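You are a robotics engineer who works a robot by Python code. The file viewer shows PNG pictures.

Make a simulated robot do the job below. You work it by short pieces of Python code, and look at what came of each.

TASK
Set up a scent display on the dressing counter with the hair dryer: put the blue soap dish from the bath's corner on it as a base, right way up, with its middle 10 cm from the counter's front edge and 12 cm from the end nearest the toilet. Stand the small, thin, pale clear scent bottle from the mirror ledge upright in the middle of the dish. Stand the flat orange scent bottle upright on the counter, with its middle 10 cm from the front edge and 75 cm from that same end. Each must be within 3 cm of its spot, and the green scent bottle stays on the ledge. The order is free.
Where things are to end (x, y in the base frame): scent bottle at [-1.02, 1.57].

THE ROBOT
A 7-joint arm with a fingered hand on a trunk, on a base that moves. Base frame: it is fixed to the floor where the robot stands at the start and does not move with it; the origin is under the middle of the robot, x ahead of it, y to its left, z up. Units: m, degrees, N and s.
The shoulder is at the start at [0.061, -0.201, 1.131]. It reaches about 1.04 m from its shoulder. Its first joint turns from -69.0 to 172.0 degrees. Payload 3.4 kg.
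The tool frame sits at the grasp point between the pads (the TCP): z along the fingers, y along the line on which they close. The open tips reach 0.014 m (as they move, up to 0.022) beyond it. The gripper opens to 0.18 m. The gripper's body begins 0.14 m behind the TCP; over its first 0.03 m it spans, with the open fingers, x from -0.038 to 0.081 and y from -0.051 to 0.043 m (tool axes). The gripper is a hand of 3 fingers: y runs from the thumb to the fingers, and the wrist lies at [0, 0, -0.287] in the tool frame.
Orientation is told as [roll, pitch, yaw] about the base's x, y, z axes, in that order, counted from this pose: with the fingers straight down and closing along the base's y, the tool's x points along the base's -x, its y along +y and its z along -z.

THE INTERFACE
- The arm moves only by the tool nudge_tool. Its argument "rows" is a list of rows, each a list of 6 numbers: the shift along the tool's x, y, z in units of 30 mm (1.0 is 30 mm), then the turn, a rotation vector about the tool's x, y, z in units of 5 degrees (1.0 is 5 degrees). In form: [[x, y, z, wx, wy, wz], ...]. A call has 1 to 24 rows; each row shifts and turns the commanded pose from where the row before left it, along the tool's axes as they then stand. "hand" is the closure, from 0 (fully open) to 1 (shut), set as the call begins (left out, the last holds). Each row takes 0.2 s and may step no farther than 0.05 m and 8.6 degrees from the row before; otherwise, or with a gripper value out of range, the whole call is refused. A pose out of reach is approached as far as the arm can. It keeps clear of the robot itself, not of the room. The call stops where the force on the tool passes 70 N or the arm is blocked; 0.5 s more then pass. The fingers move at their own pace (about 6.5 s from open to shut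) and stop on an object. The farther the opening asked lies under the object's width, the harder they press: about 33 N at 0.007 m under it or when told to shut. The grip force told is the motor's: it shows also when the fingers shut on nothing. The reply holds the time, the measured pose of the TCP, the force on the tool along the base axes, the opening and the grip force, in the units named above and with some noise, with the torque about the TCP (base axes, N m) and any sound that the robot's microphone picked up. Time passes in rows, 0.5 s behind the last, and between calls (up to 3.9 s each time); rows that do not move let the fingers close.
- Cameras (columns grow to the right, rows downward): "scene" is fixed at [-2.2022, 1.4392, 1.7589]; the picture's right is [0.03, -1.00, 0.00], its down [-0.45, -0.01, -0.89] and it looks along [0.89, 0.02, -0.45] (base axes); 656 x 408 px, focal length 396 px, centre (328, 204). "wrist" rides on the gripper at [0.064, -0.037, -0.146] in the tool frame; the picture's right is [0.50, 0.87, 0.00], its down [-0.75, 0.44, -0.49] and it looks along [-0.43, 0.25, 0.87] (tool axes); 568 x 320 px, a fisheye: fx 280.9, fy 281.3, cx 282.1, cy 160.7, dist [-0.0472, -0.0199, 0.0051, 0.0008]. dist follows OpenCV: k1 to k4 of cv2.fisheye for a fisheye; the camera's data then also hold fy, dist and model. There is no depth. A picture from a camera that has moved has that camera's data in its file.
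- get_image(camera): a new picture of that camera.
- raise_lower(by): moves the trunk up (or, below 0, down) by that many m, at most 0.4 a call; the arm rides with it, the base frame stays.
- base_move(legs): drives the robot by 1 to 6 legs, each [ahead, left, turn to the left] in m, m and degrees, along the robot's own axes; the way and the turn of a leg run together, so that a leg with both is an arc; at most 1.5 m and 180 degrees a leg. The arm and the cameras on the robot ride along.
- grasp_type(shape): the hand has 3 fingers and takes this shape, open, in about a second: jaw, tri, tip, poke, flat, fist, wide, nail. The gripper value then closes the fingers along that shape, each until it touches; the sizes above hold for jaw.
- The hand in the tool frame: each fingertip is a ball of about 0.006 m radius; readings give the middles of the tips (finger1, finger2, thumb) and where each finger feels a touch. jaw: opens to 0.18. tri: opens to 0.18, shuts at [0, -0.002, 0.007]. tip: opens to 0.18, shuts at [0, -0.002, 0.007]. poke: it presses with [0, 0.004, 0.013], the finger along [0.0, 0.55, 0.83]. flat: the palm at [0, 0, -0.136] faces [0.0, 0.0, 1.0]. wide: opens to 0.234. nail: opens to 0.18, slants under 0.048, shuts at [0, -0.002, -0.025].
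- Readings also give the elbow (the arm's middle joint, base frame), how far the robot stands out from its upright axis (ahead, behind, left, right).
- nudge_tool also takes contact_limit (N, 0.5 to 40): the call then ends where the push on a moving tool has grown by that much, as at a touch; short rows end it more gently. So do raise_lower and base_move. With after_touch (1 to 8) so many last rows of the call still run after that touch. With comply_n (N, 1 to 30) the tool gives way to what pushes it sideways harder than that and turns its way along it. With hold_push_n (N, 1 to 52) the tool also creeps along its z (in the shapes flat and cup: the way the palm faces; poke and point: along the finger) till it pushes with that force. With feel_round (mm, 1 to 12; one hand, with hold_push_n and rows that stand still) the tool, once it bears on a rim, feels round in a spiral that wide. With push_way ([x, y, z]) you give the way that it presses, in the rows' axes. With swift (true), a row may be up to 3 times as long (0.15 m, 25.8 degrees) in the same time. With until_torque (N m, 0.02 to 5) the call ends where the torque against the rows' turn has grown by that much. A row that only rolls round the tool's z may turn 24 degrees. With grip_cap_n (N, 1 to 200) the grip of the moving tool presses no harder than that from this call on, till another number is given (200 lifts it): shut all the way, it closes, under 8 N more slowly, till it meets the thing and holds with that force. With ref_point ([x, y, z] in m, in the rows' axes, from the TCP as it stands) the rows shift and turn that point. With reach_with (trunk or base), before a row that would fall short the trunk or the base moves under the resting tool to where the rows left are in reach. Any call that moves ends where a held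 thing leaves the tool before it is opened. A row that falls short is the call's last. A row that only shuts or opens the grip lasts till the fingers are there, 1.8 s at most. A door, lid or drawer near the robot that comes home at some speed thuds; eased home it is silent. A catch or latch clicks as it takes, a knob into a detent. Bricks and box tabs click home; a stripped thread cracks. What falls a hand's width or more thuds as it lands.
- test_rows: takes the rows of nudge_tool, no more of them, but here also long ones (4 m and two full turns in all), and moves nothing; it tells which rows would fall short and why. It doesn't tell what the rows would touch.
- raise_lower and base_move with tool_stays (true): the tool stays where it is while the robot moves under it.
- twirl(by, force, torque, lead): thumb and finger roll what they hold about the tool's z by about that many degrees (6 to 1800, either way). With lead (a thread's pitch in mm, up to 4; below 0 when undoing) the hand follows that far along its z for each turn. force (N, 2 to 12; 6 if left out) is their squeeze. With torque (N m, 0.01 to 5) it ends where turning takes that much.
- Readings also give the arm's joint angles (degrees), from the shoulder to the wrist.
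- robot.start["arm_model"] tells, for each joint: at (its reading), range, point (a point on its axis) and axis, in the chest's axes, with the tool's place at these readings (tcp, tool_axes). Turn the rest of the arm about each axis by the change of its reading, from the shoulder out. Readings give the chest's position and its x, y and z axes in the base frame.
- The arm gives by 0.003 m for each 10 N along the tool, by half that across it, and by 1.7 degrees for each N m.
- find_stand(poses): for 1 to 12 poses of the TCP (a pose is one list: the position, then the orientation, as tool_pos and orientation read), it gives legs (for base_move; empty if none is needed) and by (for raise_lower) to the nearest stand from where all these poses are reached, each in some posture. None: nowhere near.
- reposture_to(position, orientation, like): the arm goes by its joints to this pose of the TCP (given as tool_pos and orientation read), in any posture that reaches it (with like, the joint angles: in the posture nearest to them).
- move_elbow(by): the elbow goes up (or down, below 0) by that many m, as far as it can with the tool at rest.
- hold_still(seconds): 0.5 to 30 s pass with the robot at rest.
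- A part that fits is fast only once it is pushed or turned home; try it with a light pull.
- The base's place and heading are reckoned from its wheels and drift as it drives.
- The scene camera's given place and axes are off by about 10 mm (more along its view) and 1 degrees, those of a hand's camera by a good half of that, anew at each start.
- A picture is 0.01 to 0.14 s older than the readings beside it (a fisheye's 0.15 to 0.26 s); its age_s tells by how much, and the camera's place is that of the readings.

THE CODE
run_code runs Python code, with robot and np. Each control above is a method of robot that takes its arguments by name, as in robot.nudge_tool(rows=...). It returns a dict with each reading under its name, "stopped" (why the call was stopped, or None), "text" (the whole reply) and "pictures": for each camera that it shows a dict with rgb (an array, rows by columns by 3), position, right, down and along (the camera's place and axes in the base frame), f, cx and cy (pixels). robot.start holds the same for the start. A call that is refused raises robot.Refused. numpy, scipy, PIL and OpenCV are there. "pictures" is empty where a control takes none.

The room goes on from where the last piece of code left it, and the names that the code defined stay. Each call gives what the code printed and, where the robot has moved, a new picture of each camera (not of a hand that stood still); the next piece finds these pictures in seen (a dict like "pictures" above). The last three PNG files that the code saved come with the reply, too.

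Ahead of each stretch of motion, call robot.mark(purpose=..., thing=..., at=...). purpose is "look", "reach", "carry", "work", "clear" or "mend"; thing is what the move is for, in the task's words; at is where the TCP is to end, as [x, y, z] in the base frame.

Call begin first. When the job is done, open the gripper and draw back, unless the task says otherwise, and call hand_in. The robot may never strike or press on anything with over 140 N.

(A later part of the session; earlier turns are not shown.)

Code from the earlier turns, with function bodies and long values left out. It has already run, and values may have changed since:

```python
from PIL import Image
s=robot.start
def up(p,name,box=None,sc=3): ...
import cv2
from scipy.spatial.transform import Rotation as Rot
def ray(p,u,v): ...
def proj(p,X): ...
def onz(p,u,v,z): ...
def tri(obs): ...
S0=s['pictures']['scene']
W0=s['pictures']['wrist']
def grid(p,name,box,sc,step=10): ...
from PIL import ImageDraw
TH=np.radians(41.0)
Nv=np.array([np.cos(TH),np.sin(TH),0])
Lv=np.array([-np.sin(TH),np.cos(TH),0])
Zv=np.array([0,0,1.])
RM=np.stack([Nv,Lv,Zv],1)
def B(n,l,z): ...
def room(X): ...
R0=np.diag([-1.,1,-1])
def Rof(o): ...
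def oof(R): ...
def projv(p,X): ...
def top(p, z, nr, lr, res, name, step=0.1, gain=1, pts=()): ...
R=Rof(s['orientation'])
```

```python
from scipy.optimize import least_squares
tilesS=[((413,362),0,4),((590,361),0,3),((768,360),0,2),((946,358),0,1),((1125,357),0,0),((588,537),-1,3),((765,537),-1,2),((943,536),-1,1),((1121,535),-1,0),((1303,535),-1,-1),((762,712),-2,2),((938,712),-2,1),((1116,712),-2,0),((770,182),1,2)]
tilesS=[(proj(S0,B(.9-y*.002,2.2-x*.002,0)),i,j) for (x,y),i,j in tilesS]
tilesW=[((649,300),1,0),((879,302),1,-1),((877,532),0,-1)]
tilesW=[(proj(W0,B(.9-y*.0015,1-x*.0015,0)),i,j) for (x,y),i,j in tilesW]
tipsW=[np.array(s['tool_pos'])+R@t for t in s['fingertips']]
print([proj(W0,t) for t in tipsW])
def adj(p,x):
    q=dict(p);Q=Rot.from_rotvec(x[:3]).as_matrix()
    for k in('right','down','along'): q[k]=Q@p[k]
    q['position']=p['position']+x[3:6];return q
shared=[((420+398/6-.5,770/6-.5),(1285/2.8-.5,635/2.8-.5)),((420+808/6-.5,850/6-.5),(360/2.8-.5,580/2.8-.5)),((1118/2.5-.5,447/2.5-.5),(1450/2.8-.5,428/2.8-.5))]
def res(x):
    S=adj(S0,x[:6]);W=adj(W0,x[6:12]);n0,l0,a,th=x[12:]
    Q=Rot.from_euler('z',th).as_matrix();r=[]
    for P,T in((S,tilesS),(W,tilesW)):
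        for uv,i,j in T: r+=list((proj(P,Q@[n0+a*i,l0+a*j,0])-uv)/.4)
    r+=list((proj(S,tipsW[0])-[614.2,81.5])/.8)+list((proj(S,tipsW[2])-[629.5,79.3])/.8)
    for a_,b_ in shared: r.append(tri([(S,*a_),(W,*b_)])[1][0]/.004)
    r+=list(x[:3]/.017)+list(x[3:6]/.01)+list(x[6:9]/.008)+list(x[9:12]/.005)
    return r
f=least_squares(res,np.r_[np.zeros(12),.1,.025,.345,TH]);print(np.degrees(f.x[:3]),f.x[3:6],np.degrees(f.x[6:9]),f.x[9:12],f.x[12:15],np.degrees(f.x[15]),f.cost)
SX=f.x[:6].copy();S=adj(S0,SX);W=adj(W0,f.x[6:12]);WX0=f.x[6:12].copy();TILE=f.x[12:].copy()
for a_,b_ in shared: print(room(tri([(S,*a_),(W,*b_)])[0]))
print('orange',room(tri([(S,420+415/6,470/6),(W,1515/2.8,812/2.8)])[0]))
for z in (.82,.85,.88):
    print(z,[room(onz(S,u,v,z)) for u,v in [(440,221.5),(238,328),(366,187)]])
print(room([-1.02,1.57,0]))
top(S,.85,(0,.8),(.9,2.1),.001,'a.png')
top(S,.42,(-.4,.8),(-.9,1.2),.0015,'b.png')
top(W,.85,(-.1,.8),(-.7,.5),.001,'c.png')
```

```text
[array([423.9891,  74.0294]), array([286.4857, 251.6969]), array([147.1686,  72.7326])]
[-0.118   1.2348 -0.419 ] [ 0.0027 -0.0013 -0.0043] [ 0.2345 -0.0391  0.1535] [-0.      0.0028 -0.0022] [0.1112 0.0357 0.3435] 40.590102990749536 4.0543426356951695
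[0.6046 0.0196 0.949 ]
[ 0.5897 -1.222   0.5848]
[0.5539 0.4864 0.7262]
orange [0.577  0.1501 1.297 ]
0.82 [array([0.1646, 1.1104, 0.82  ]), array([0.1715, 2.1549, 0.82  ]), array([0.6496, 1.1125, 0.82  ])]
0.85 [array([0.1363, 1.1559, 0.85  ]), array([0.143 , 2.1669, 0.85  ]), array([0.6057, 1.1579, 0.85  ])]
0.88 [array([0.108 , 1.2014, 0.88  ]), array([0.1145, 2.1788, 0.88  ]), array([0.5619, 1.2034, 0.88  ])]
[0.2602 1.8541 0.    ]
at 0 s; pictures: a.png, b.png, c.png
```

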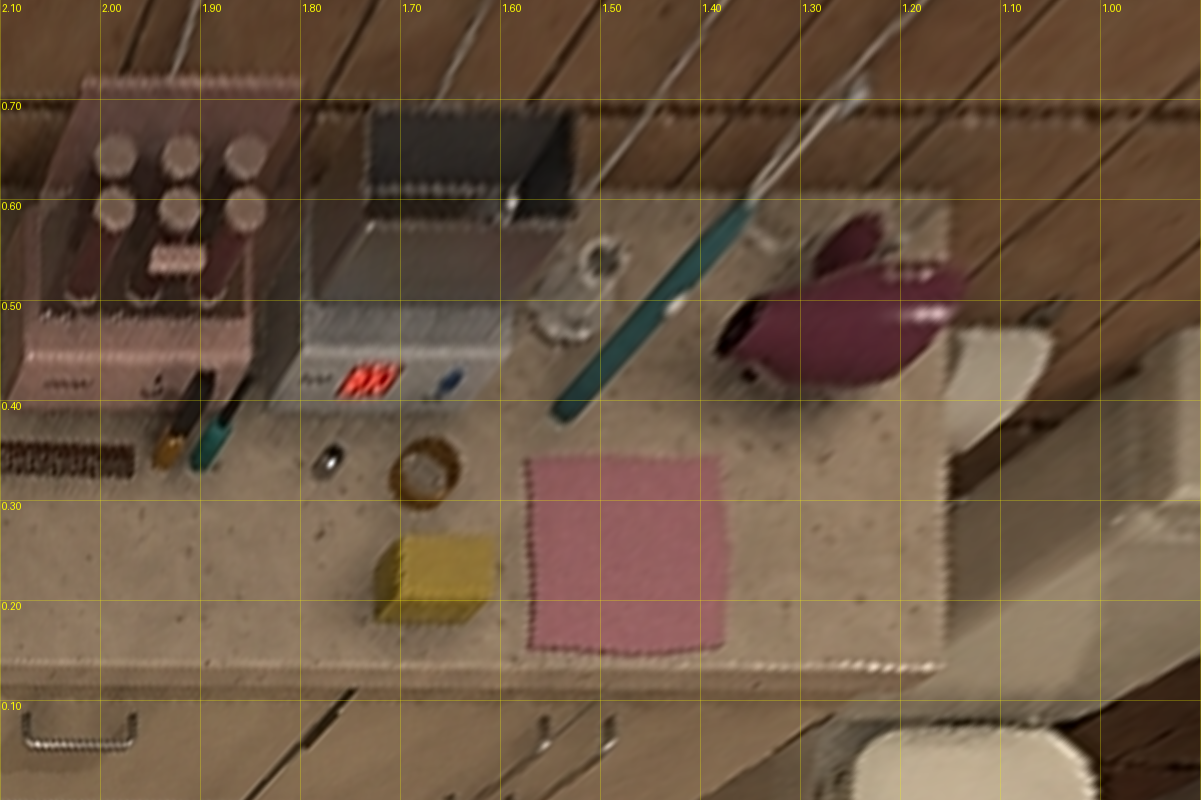

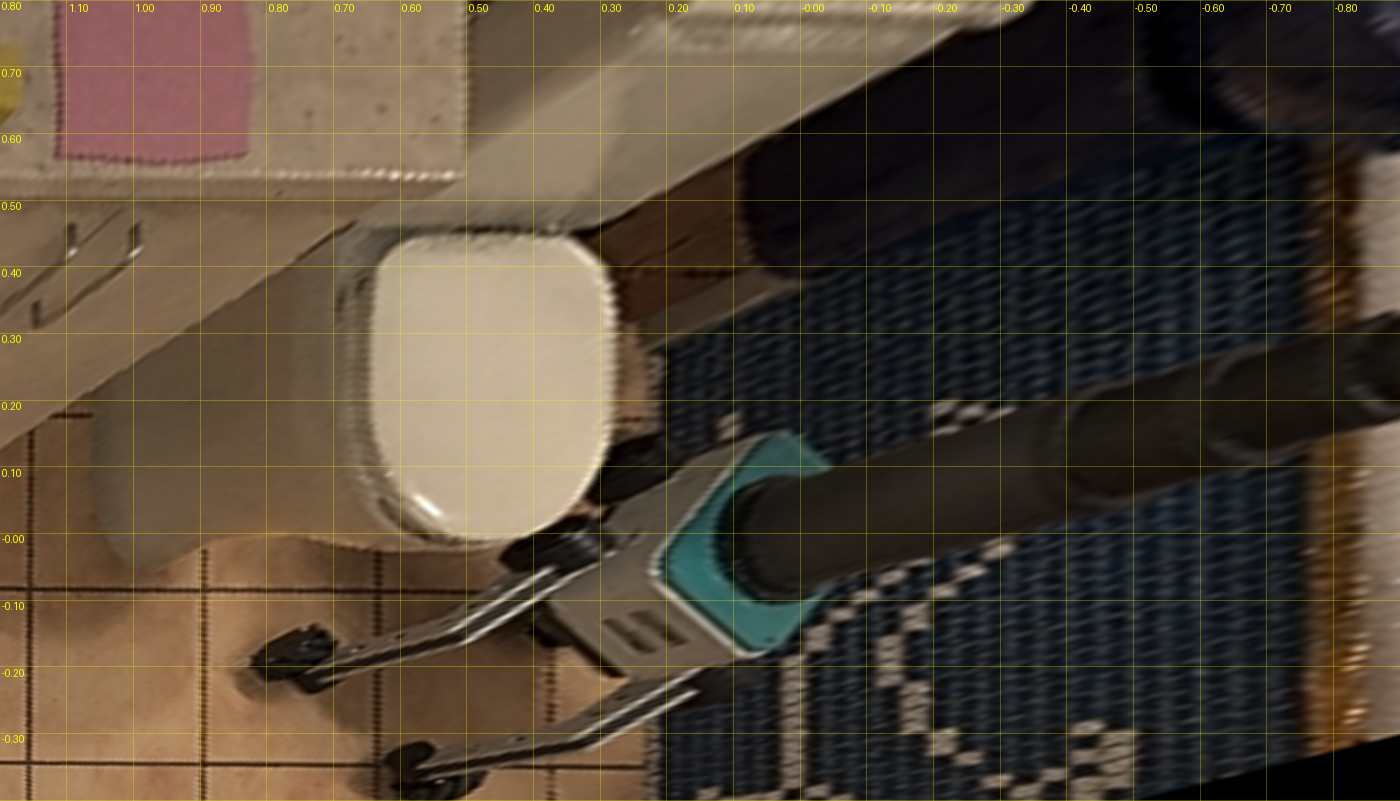

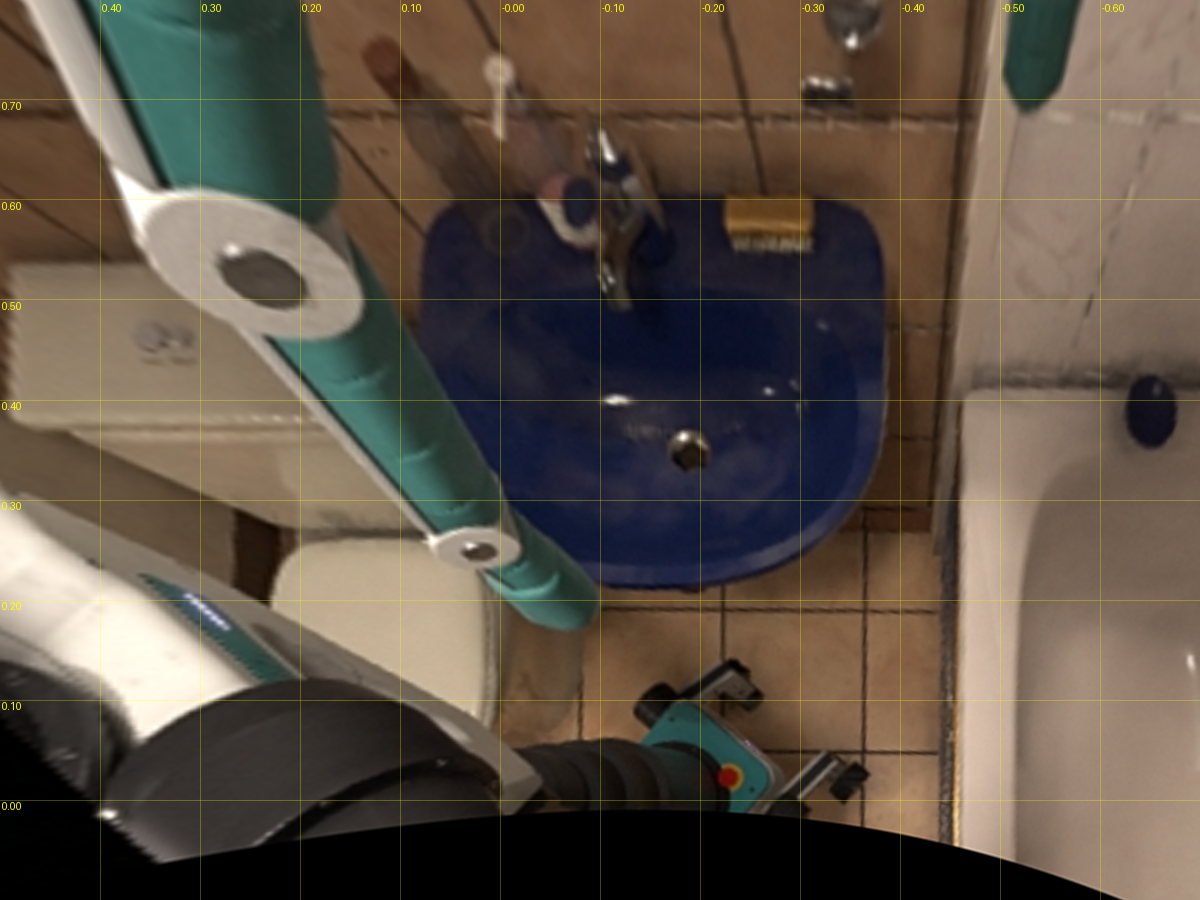

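```python
TH=np.radians(40.6)
Nv=np.array([np.cos(TH),np.sin(TH),0]);Lv=np.array([-np.sin(TH),np.cos(TH),0]);RM=np.stack([Nv,Lv,Zv],1)
def onn(p,u,v,n):
    o,d=ray(p,u,v); return room(o+d*(n-o@Nv)/(d@Nv))
a=onn(S,420+62/6,556/6,.645);print('ledge back-left',a)
for nm,(u,v) in dict(fl=(203,578),fr=(755,445),cabR=(315,545),pale=(347,517),orange=(412,500),green=(585,452),rc=(672,462)).items():
    print(nm,room(onz(S,420+u/6-.5,v/6-.5,a[2])))
print('dish',room(onz(W,216.3,188,.6)),'target',room([-1.02,1.57,0]))
AM=s['arm_model'];q0=np.array(AM['at']);QR=np.array(AM['range'])
def fk(q):
    T=np.eye(4);pts=[]
    for i in range(7):
        p=np.array(AM['point'][i]);pts.append(T[:3,:3]@p+T[:3,3])
        Q=Rot.from_rotvec(np.array(AM['axis'][i])*np.radians(q[i]-q0[i])).as_matrix()
        M=np.eye(4);M[:3,:3]=Q;M[:3,3]=p-Q@p;T=T@M
    return T[:3,:3]@AM['tcp']+T[:3,3],T[:3,:3]@np.array(AM['tool_axes']).T,np.array(pts)
CH0=np.array(s['chest position']);CA0=np.array(s['chest axes']).T
def chest(n,l,h=0,dz=0):
    Q=Rot.from_euler('z',TH+np.radians(h)).as_matrix();return B(n,l,dz)+Q@CH0,Q@CA0
def ik(P,Rt,ch,qi):
    c,A=ch
    def r(q):
        p,R_,_=fk(q);return np.r_[(c+A@p-P)*1000,np.degrees(Rot.from_matrix(A@R_@Rt.T).as_rotvec())*5,(q-qi)*.02]
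    f=least_squares(r,np.clip(qi,QR[:,0]+.1,QR[:,1]-.1),bounds=(QR[:,0],QR[:,1]))
    return f.x,np.linalg.norm(f.fun[:6]),room(c+A@fk(f.x)[2][3])
def Rzy(z,y):
    z=RM@np.array(z,float);z/=np.linalg.norm(z);y=RM@np.array(y,float);y-=z*(y@z);y/=np.linalg.norm(y)
    return np.stack([np.cross(y,z),y,z],1)
def Rdish(t): return Rzy([np.sin(np.radians(t)),0,-np.cos(np.radians(t))],[1,0,0])
def simpath(q,ch,P1,R1,N=15):
    c,A=ch;p,R_,_=fk(q);P0=c+A@p;Ra=A@R_;rv=Rot.from_matrix(R1@Ra.T).as_rotvec();em=0
    for t in np.linspace(0,1,N)[1:]:
        q,e,el=ik(P0+(P1-P0)*t,Rot.from_rotvec(rv*t).as_matrix()@Ra,ch,q);em=max(e,em)
    print(q.round(0),round(em,1),el);return q
ch=chest(0,-.13)
q=simpath(q0,ch,B(.45,-.74,.8),Rdish(8));q=simpath(q,ch,B(.55,-.76,.59),Rdish(6))
print(robot.find_stand(poses=[list(B(.55,-.76,.59))+list(oof(Rdish(6)))]))
```

```text
ledge back-left [0.645  0.637  1.2625]
fl [0.5164 0.6029 1.2625]
fr [ 0.5138 -0.4785  1.2625]
cabR [0.5311 0.4001 1.2625]
pale [0.5853 0.2584 1.2625]
orange [0.5909 0.1281 1.2625]
green [ 0.6164 -0.2802  1.2625]
rc [ 0.5231 -0.2967  1.2625]
dish [ 0.552  -0.7513  0.6   ] target [0.2473 1.8558 0.    ]
[  3. 112. -30.  88. -60.  51. 163.] 0.0 [ 0.0995 -0.6939  1.2559]
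[-66. 133. -14.  71.  17.  25. 117.] 19.8 [ 0.3156 -0.6178  1.1721]
{'stopped': None, 'text': 'legs: [[0.15, -0.075, 0.0]]\nby: -0.2', 'legs': [[0.15, -0.075, 0.0]], 'by': -0.2, 'pictures': {}}
at 0 s; pictures: scene, wrist
```

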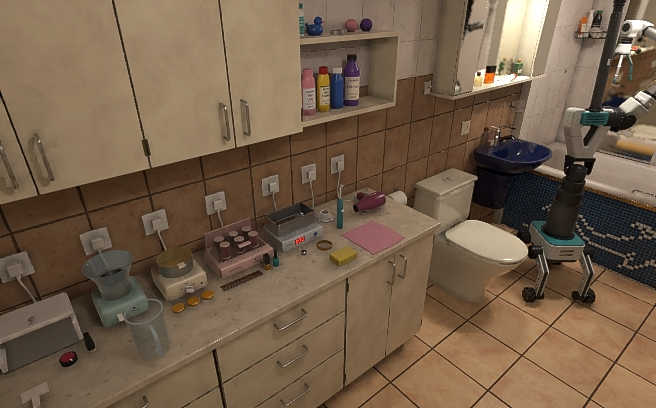

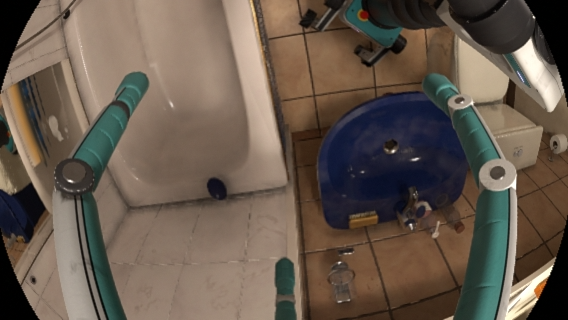

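```python
last=dict(s);LOG=[]
def show(r):
    global last
    last={**last,**r};LOG.append(r)
    Rr=RM.T@Rof(last['orientation']);b=last['robot x, y, heading']
    print('stop:',r.get('stopped'),'| t',r.get('time_s'),'tcp(room)',room(last['tool_pos']),'z',Rr[:,2].round(3),'y',Rr[:,1].round(3))
    print('  F',r.get('ft_force'),'M',r.get('moment'),'w',r.get('gripper_width'),'gf',r.get('grasp_force'),'q',r.get('joint angles'))
    print('  base',room([b[0],b[1],0])[:2],round(b[2]-40.6,1),'elbow',room(last['elbow']),'chest',room(last['chest position']),'out',last['stands out'])
    print('  tips',r.get('fingertips'),{k:v for k,v in r.items() if k not in s})
    return r
def leg(p0,p1):
    # poses (n,l,heading rel. to wall normal)
    h=np.radians(p0[2]);t=np.radians(p1[2]-p0[2]);d=np.array(p1[:2])-p0[:2]
    d=np.array([[np.cos(h),np.sin(h)],[-np.sin(h),np.cos(h)]])@d
    if abs(t)>1e-6: d=np.linalg.solve(np.array([[np.sin(t),-(1-np.cos(t))],[1-np.cos(t),np.sin(t)]])/t,d)
    return [float(d[0]),float(d[1]),float(np.degrees(t))]
def basepose():
    b=last['robot x, y, heading'];r=room([b[0],b[1],0]);return np.array([r[0],r[1],b[2]-40.6])
def drive(*ps,**k):
    p=basepose();L=[]
    for q in ps: L.append(leg(p,q));p=np.array(q,float)
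    print('legs',np.round(L,3).tolist());return show(robot.base_move(legs=L,**k))
from scipy.spatial.transform import Slerp
def mkrows(wps,v=.045,w=8.,start=None,smooth=True):
    # wps: list of (room pos, R or None); rounded corners, eased ends
    P=[np.array(last['tool_pos'])] if start is None else [B(*start[0])];Rs=[Rof(last['orientation'])] if start is None else [start[1]]
    for p,R_ in wps: P.append(B(*p));Rs.append(Rs[-1] if R_ is None else R_)
    c=[0]
    for i in range(1,len(P)): c.append(c[-1]+max(np.linalg.norm(P[i]-P[i-1])/v,np.degrees(Rot.from_matrix(Rs[i]@Rs[i-1].T).magnitude())/w,1e-3))
    T=c[-1];N=int(np.ceil(T+(0.9 if smooth and T>2 else 0)));wt=np.ones(N)
    if smooth and T>2: wt[0]=wt[-1]=.55
    ts=np.clip(np.r_[0,np.cumsum(wt)]/wt.sum()*T,0,T)
    X=np.stack([np.interp(ts,c,np.array(P)[:,k]) for k in range(3)],1);Q=Slerp(c,Rot.from_matrix(Rs))(ts).as_matrix()
    return [list(map(float,np.r_[Q[i].T@(X[i+1]-X[i])/.03,np.degrees(Rot.from_matrix(Q[i].T@Q[i+1]).as_rotvec())/5])) for i in range(N)]
def go(wps,v=.045,w=8.,still=0,**k):
    rows=mkrows(wps,v,w)+[[0]*6]*still;print(len(rows),'rows')
    while rows:
        r=robot.nudge_tool(rows=rows[:24],**k);rows=rows[24:]
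        if r['stopped']: break
    return show(r)
def test(wps,**k):
    rows=mkrows(wps,**k)
    if len(rows)>24: rows=mkrows(wps,v=.1,w=18)
    print(robot.test_rows(rows=rows)['text'])
robot.mark(purpose='reach',thing='blue soap dish',at=list(B(.55,-.75,.6)))
r=drive((0.0,-.15,0));print(r['text'])
```

```text
legs [[0.055, -0.143, 40.5]]
stop: None | t 2.7 tcp(room) [ 0.3347 -0.4121  1.3001] z [-0.002  0.002 -1.   ] y [-0.01   1.     0.002]
  F [0.5, -0.3, -0.2] M [0.06, 0.0, 0.04] w 0.1799 gf 0.0 q [19.3, 147.2, 17.0, 93.3, -28.3, 107.2, 106.9]
  base [-0.0008 -0.153 ] 0.6 elbow [ 0.0321 -0.5549  1.4589] chest [ 0.0441 -0.1572  1.1322] out [0.423, 0.285, 0.265, 0.488]
  tips [[0.0826, 0.0469, 0.0069], [-0.0826, 0.048, 0.0073], [-0.0002, -0.0966, 0.0075]] {}
time_s: 2.7
tool_pos: [0.5223, -0.0951, 1.3001]
orientation: [0.1, 0.1, 41.2]
ft_force: [0.5, -0.3, -0.2]
moment: [0.06, 0.0, 0.04]
gripper_width: 0.1799
grasp_force: 0.0
shape: jaw
fingertips: [[0.0826, 0.0469, 0.0069], [-0.0826, 0.048, 0.0073], [-0.0002, -0.0966, 0.0075]]
joint angles: [19.3, 147.2, 17.0, 93.3, -28.3, 107.2, 106.9]
elbow: [0.3855, -0.4004, 1.4589]
trunk travel left (down, up): [-0.239, 0.303]
robot x, y, heading: [0.099, -0.1167, 41.2]
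stands out: [0.423, 0.285, 0.265, 0.488]
chest position: [0.1358, -0.0906, 1.1322]
chest axes: [[0.7437, 0.654, -0.1388], [-0.6599, 0.7513, 0.0045], [0.1072, 0.0882, 0.9903]]
at 3 s; pictures: scene, wrist
```

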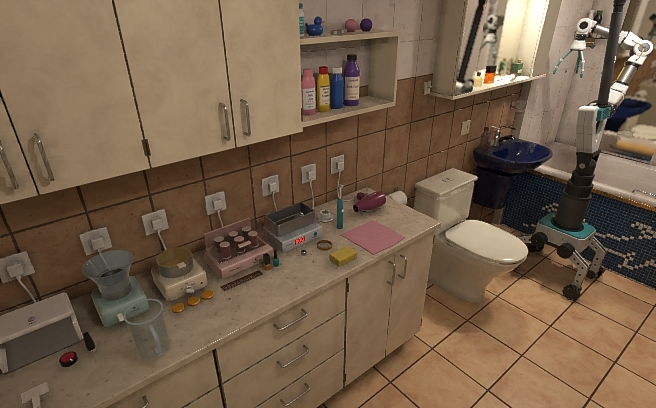

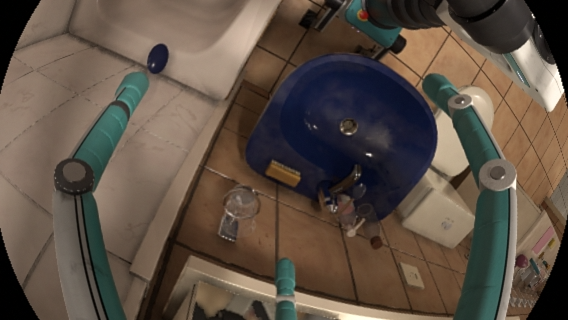

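```python
W1=seen['wrist'];S1=seen['scene']
up(W1,'a.png',sc=2.8);grid(W1,'b.png',(130,30,190,90),14)
X,e=tri([(W0,216.3,188),(W1,157.7,58.3)]);print(room(X),e)
test([((.44,-.74,.80),Rdish(8))])
test([((.44,-.74,.80),Rdish(8)),((.55,-.76,.59),Rdish(5))])
top(W1,0,(-1.6,.8),(-.6,2.6),.0025,'c.png',.2)
```

```text
[ 0.5697 -0.7637  0.5662] [0.007811838390120408, 0.00781183839012059]
every row is in reach
fingertips at the last pose, as now bent (base frame): [[0.799, -0.181, 0.802], [0.907, -0.307, 0.802], [0.744, -0.337, 0.782]]
every row is in reach
fingertips at the last pose, as now bent (base frame): [[0.895, -0.123, 0.59], [1.003, -0.249, 0.59], [0.84, -0.28, 0.577]]
at 3 s; pictures: scene, wrist, a.png, b.png, c.png
```

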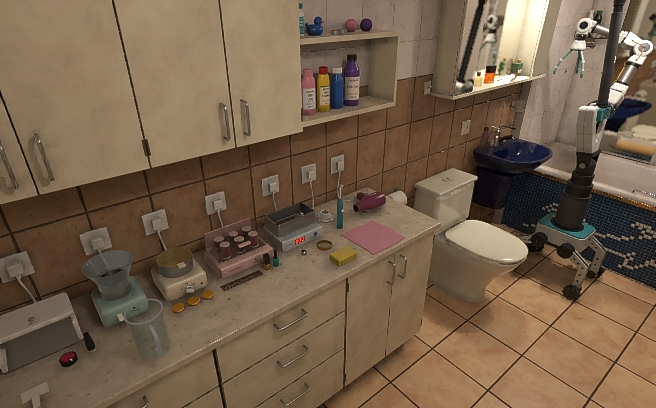

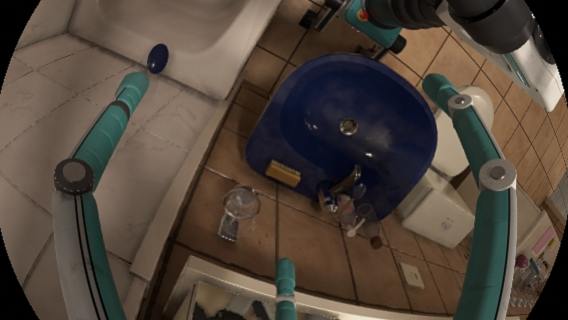

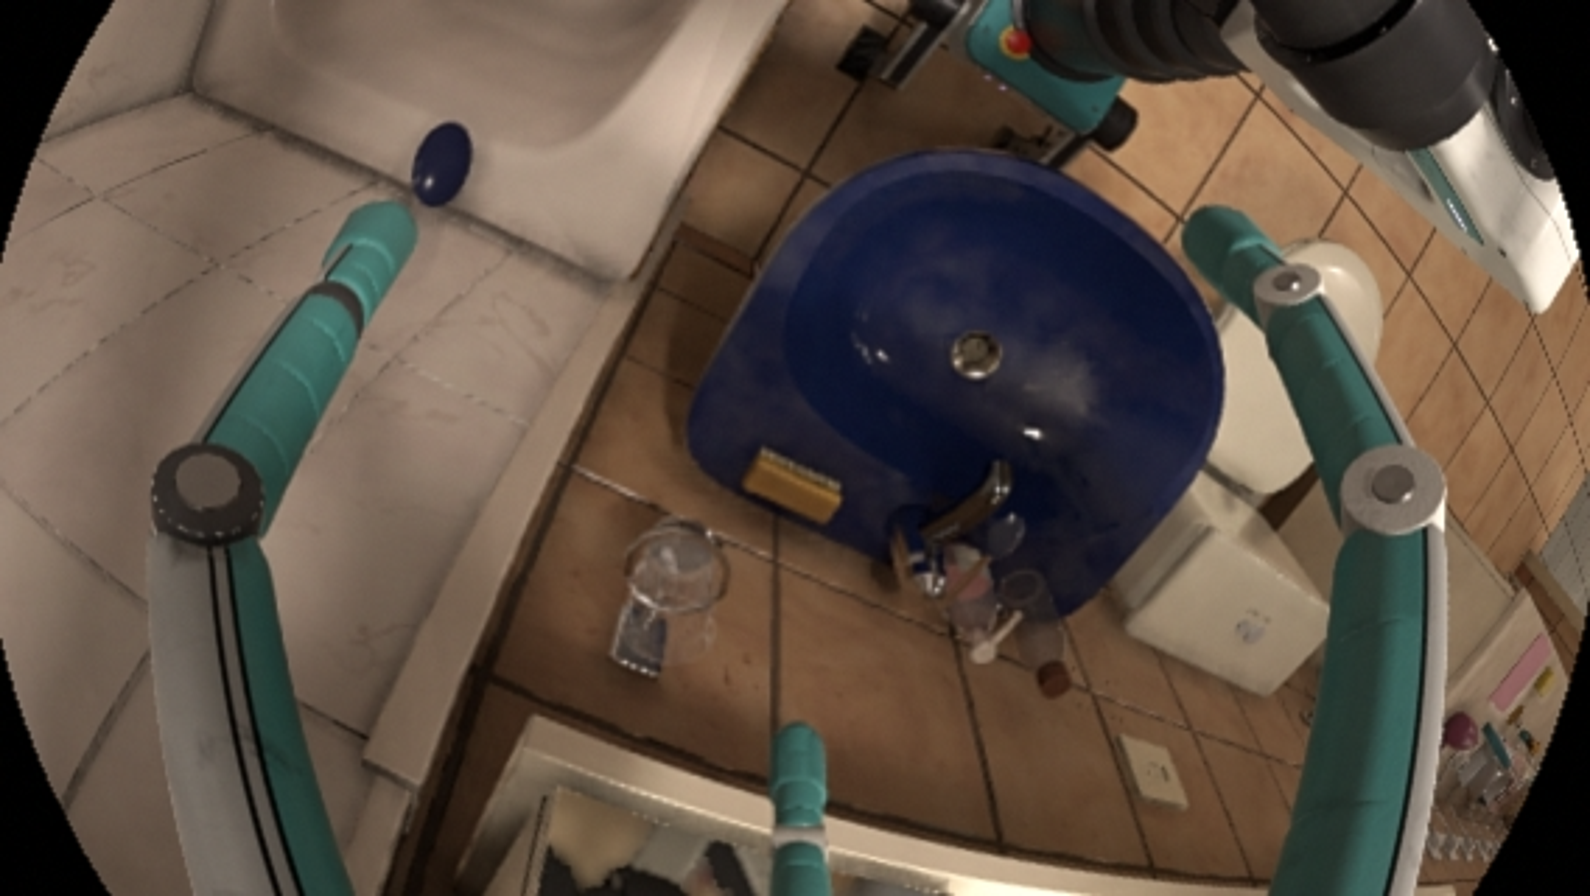

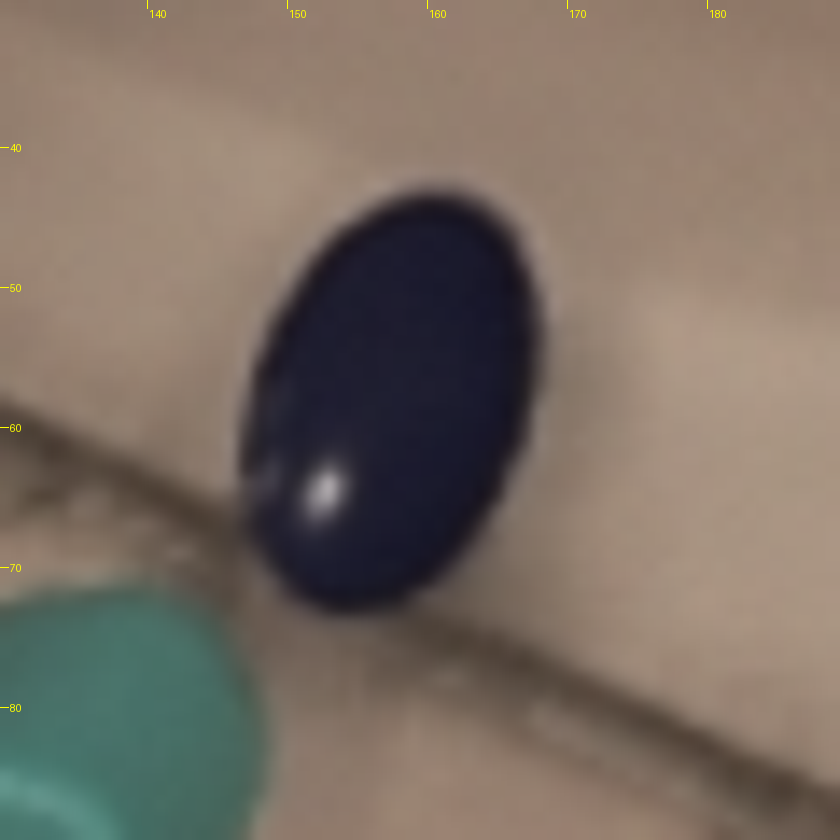

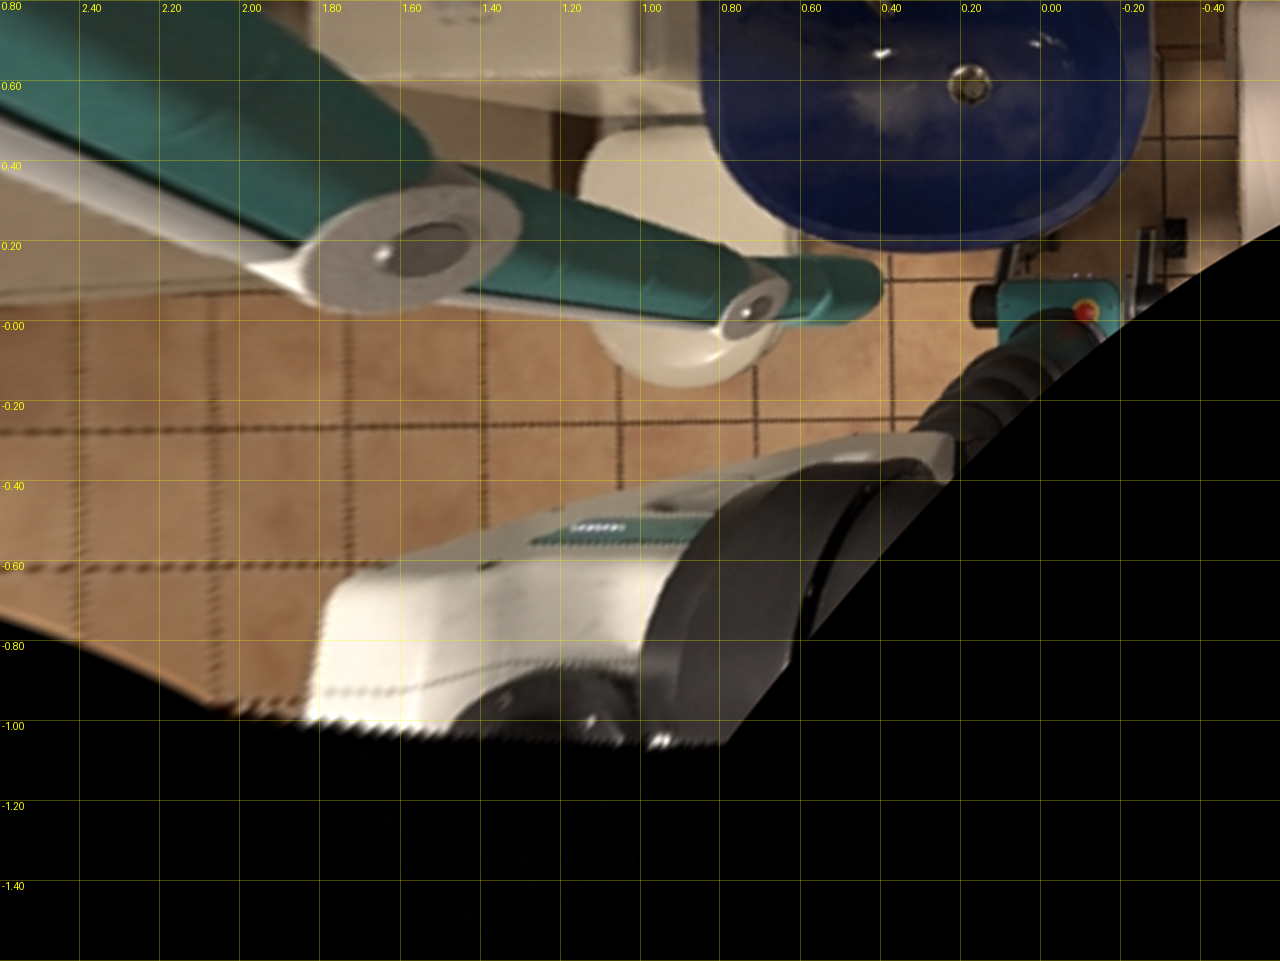

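```python
robot.mark(purpose='reach',thing='blue soap dish',at=list(B(.56,-.76,.59)))
r=go([((.46,-.75,.73),Rdish(8))],hand=0.25)
```

```text
16 rows
stop: None | t 6.8 tcp(room) [ 0.4609 -0.7496  0.73  ] z [ 0.137 -0.    -0.991] y [ 0.991 -0.002  0.137]
  F [0.0, 0.0, 0.2] M [0.01, 0.02, -0.02] w 0.135 gf 0.0 q [-0.9, 103.1, -24.6, 87.3, -71.7, 50.1, 170.5]
  base [-0.0008 -0.153 ] 0.6 elbow [ 0.1086 -0.7298  1.2012] chest [ 0.045  -0.1606  1.1325] out [0.501, 0.285, 0.265, 0.713]
  tips [[0.0634, 0.0373, 0.0075], [-0.0641, 0.0373, 0.0069], [0.0002, -0.074, 0.0076]] {"joints allow a turn about the tool's z of": [90.0, -340.0]}
at 7 s; pictures: scene, wrist
```

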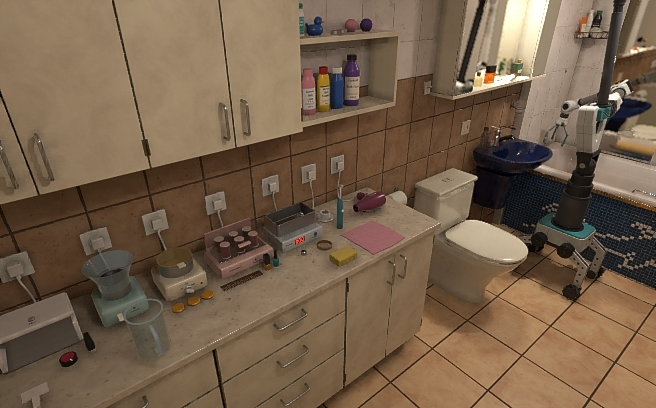

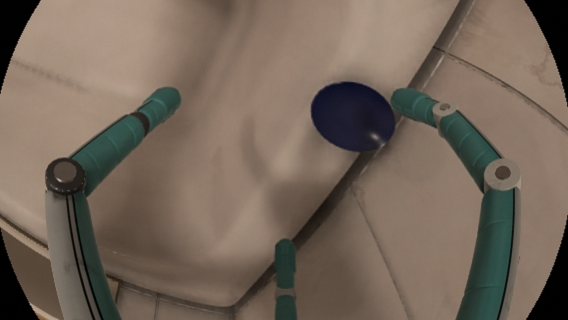

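```python
W2=seen['wrist']
def gam(p,g=1.8):
    q=dict(p);q['rgb']=(255*(p['rgb']/255.)**(1/g)).astype('u1');return q
grid(gam(W2),'a.png',(290,60,430,180),9)
def bluecont(p,box):
    a=p['rgb'].astype('f4');sc=4
    m=cv2.resize(a[box[1]:box[3],box[0]:box[2]],None,fx=sc,fy=sc,interpolation=cv2.INTER_CUBIC)
    k=((m[...,2]+4)/(m[...,0]+4)>0.93).astype('u1')
    c=max(cv2.findContours(k,cv2.RETR_EXTERNAL,cv2.CHAIN_APPROX_NONE)[0],key=cv2.contourArea)[:,0]
    c=c[::max(1,len(c)//60)]
    return (c+.5)/sc-.5+box[:2]
C=[(W0,bluecont(W0,(195,165,240,210))),(W1,bluecont(W1,(146,35,180,80))),(W2,bluecont(W2,(300,70,396,165)))]
def fitdish(C,x0,wts):
    def r(x):
        o=[]
        for (p,c),w in zip(C,wts):
            X=np.array([room(onz(p,u,v,x[2])) for u,v in c])[:,:2]-x[:2]
            a=X@[np.cos(x[5]),np.sin(x[5])];b=X@[-np.sin(x[5]),np.cos(x[5])]
            o+=list(w*(np.hypot(a/x[3],b/x[4])-1)*np.hypot(a,b)*1000)
        return o
    f=least_squares(r,x0,loss='soft_l1');return f.x,np.std(f.fun)
print(fitdish(C,[.56,-.76,.58,.05,.035,0],[.3,.3,1]))
print(fitdish(C[1:],[.56,-.76,.58,.05,.035,0],[.3,1]))
print('corner',[ (room(x),e) for x,e in [tri([(W0,360/2.8-.5,580/2.8-.5),(W1,190/2.8-.5,90/2.8-.5),(W2,235,310)])]])
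top(W2,.57,(.35,.7),(-1,-.55),.0005,'b.png',.05,1.5)
up(W2,'c.png',sc=2.8)
```

```text
(array([ 0.548 , -0.7332,  0.6346,  0.0503,  0.0354,  0.103 ]), np.float64(2.8727637710726532))
(array([ 0.5478, -0.7324,  0.6362,  0.0493,  0.035 ,  0.0641]), np.float64(2.1578351714354365))
corner [(array([ 0.6215, -1.2325,  0.5722]), [0.02126877473386716, 0.009647355435905029, 0.018128909051162913])]
at 7 s; pictures: a.png, b.png, c.png
```

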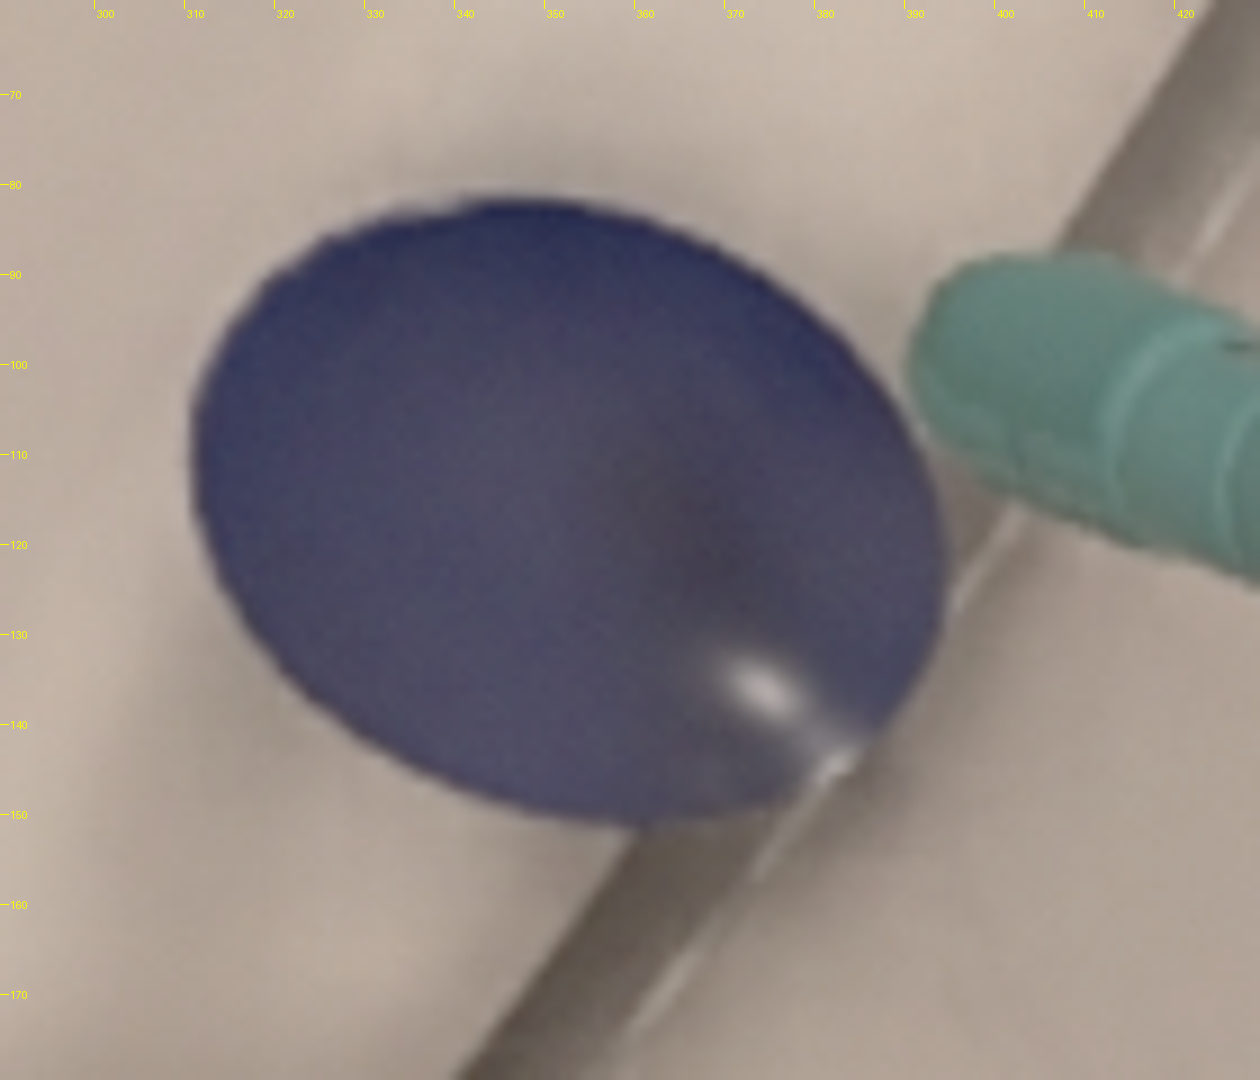

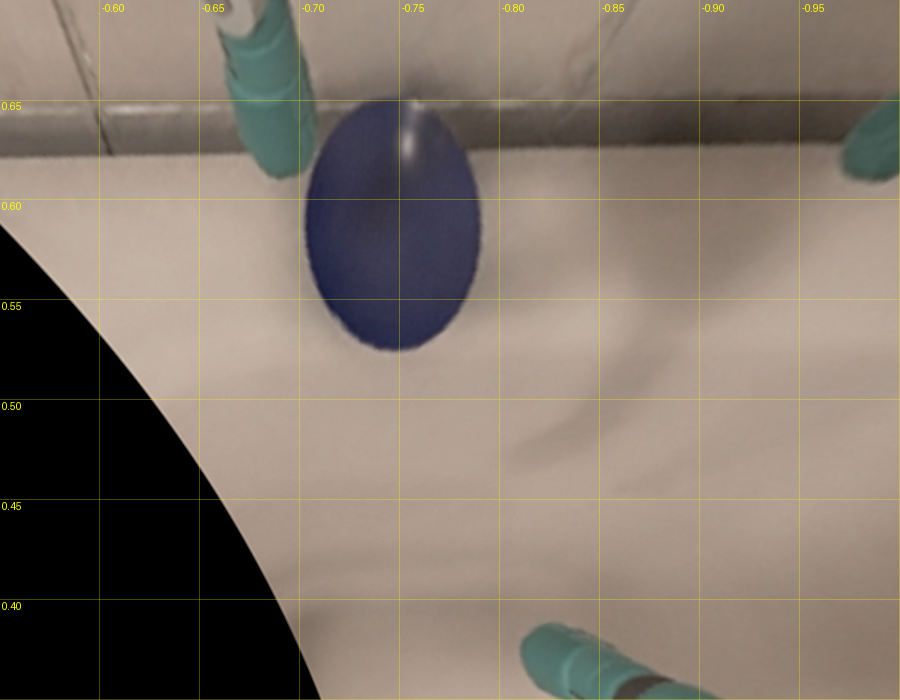

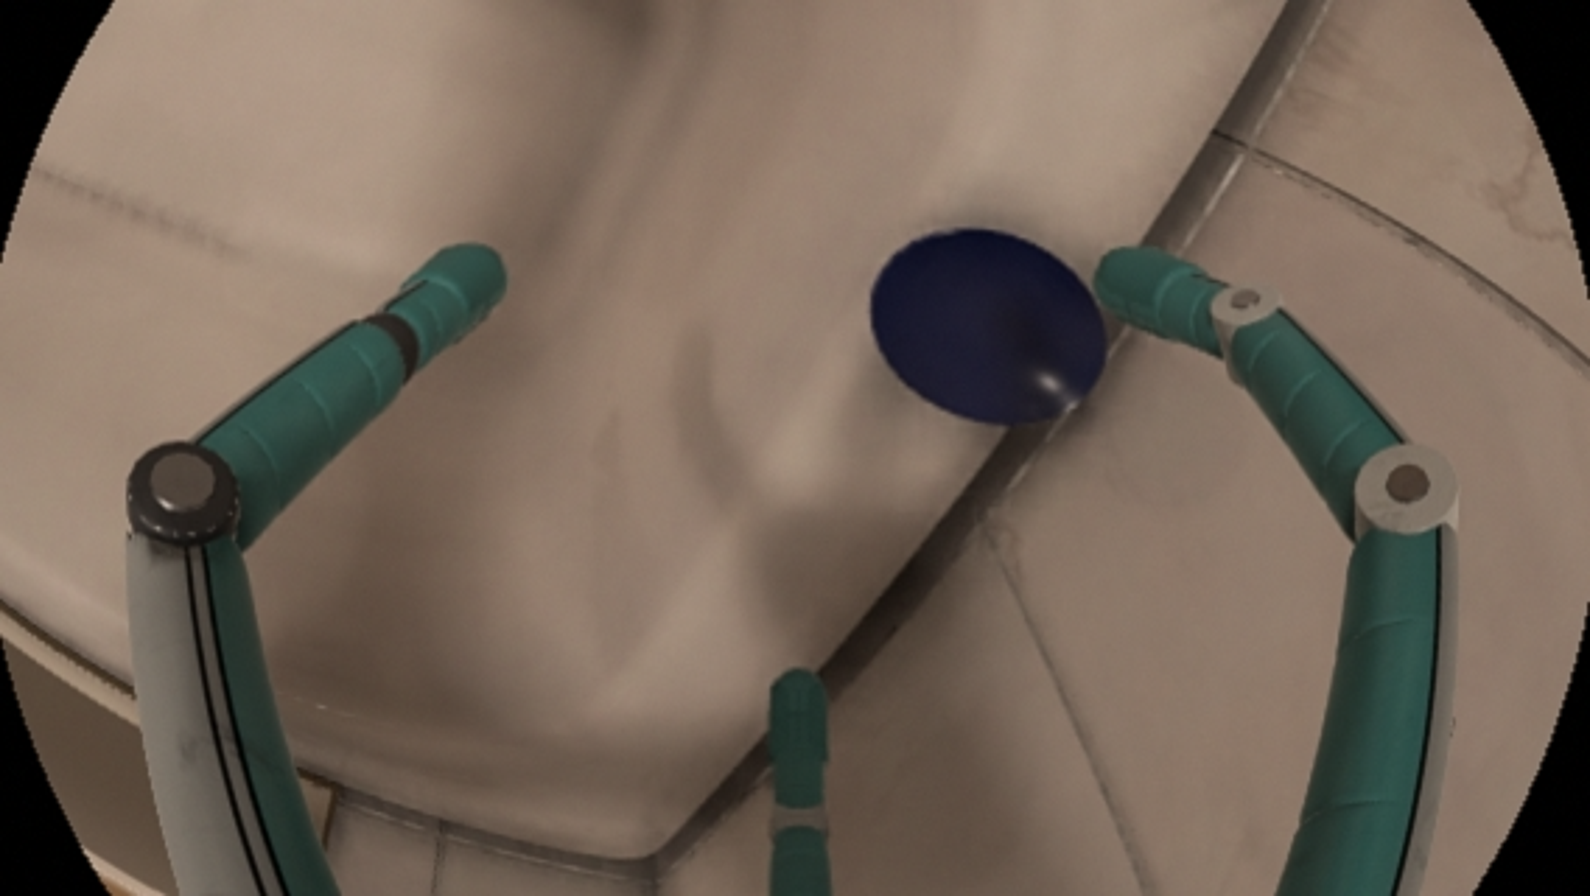

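```python
L2=dict(last)
r=go([((.53,-.738,.68),Rdish(6))],v=.03)
W3=robot.get_image(camera='wrist')['pictures']['wrist'];L3=dict(last)
up(gam(W3,1.4),'a.png',sc=2.8)
```

```text
4 rows
stop: None | t 9.2 tcp(room) [ 0.5281 -0.7378  0.6835] z [ 0.106  0.    -0.994] y [0.994 0.    0.106]
  F [-0.3, 0.2, 0.2] M [0.0, -0.01, -0.03] w 0.135 gf 0.0 q [-47.6, 112.0, 9.6, 75.1, -57.6, 43.6, 166.1]
  base [-0.0008 -0.153 ] 0.6 elbow [ 0.2111 -0.705   1.1873] chest [ 0.0469 -0.1595  1.1329] out [0.57, 0.285, 0.265, 0.704]
  tips [[0.0634, 0.0373, 0.0075], [-0.0641, 0.0373, 0.0069], [0.0002, -0.074, 0.0076]] {"joints allow a turn about the tool's z of": [70.0, -340.0]}
at 9 s; pictures: scene, wrist, a.png
```

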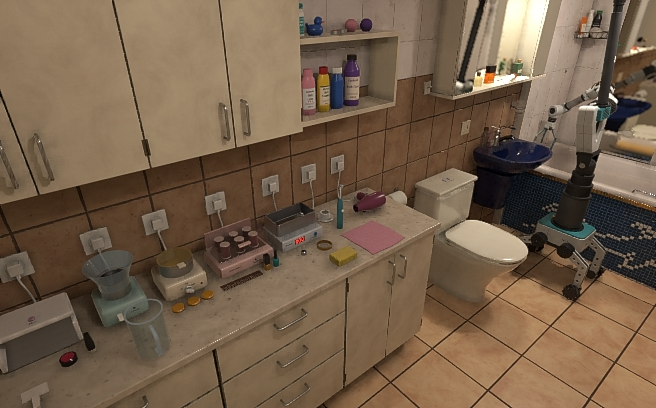

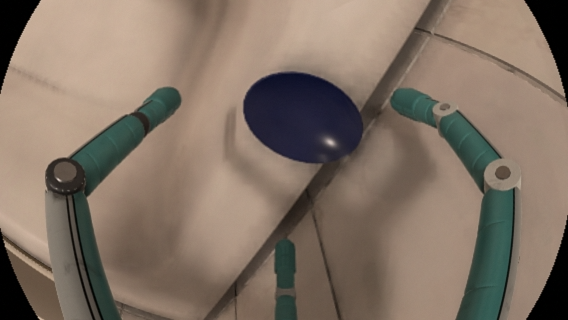

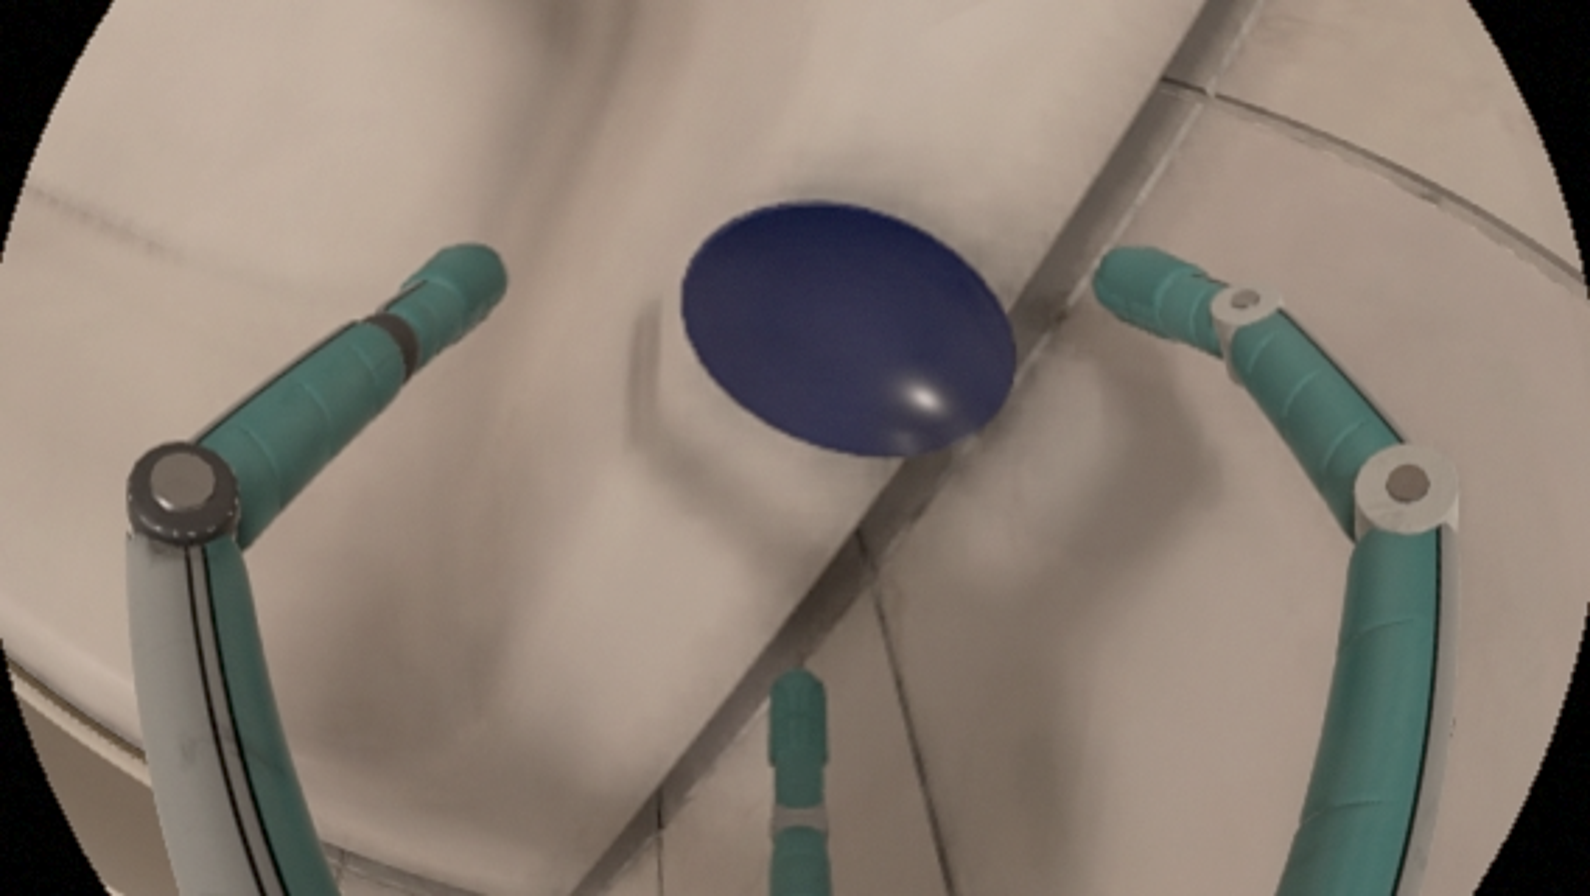

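```python
g=robot.get_image(camera='wrist');print(g['text']);W3=g['pictures']['wrist']
C.append((W3,bluecont(W3,(230,60,375,175))))
print(fitdish(C[2:],[.56,-.76,.6,.05,.035,0],[1,1]))
print(fitdish(C[1:],[.56,-.76,.6,.05,.035,0],[.3,1,1]))
for a,b in [((1247,148),(1211,93)),((981,522),(871,573))]:
    X,e=tri([(W2,a[0]/2.8-.5,a[1]/2.8-.5),(W3,b[0]/2.8-.5,b[1]/2.8-.5)]);print(room(X),e)
for z in(.58,.6,.62): print(z,room(onz(W2,1211/2.8-.5,130/2.8-.5,z)),room(onz(W3,1162/2.8-.5,78/2.8-.5,z)),room(onz(W2,950/2.8-.5,506/2.8-.5,z)),room(onz(W3,858/2.8-.5,528/2.8-.5,z)))
def mark(p,pts,name,box=None,sc=2.8,rad=0.006):
    box=box or (0,0,p['rgb'].shape[1],p['rgb'].shape[0])
    im=Image.fromarray(p['rgb']).crop(box);im=im.resize((int(im.width*sc),int(im.height*sc)),Image.BICUBIC);d=ImageDraw.Draw(im)
    for X in pts:
        u,v=(proj(p,X)-box[:2]+.5)*sc;rr=max(1,rad/np.linalg.norm(X-p['position'])*p['f']*sc)
        d.ellipse([u-rr,v-rr,u+rr,v+rr],outline=(255,0,0))
    im.save(name)
def tips(L): return [np.array(L['tool_pos'])+Rof(L['orientation'])@t for t in L['fingertips']]
mark(W2,tips(L2),'a.png',(130,60,440,270),5)
mark(W0,tips(s),'b.png',(110,50,460,290),4.5)
print(Rof(L2['orientation']).T@(W2['position']-L2['tool_pos']),Rof(L3['orientation']).T@(W3['position']-L3['tool_pos']),Rof(s['orientation']).T@(W0['position']-s['tool_pos']))
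```

```text
taken
(array([ 0.5528, -0.7332,  0.6266,  0.0511,  0.0365,  0.0437]), np.float64(2.3625194684776636))
(array([ 0.5428, -0.6986,  0.6496,  0.0493,  0.0652, -0.0586]), np.float64(5.30212165389209))
[ 0.6042 -0.6118  0.6217] [0.0016388083081721426, 0.0016388083081720316]
[ 0.616  -0.8164  0.6078] [0.0010557576864327525, 0.0010557576864327187]
0.58 [ 0.6141 -0.6083  0.58  ] [ 0.6112 -0.6066  0.58  ] [ 0.618  -0.8299  0.58  ] [ 0.6148 -0.8159  0.58  ]
0.6 [ 0.5996 -0.6138  0.6   ] [ 0.6    -0.6121  0.6   ] [ 0.6032 -0.82    0.6   ] [ 0.6033 -0.8042  0.6   ]
0.62 [ 0.5851 -0.6192  0.62  ] [ 0.5888 -0.6176  0.62  ] [ 0.5884 -0.8102  0.62  ] [ 0.5918 -0.7924  0.62  ]
[ 0.0623 -0.0372 -0.1461] [ 0.0643 -0.0379 -0.1444] [ 0.0626 -0.0398 -0.1448]
at 9 s; pictures: a.png, b.png
```

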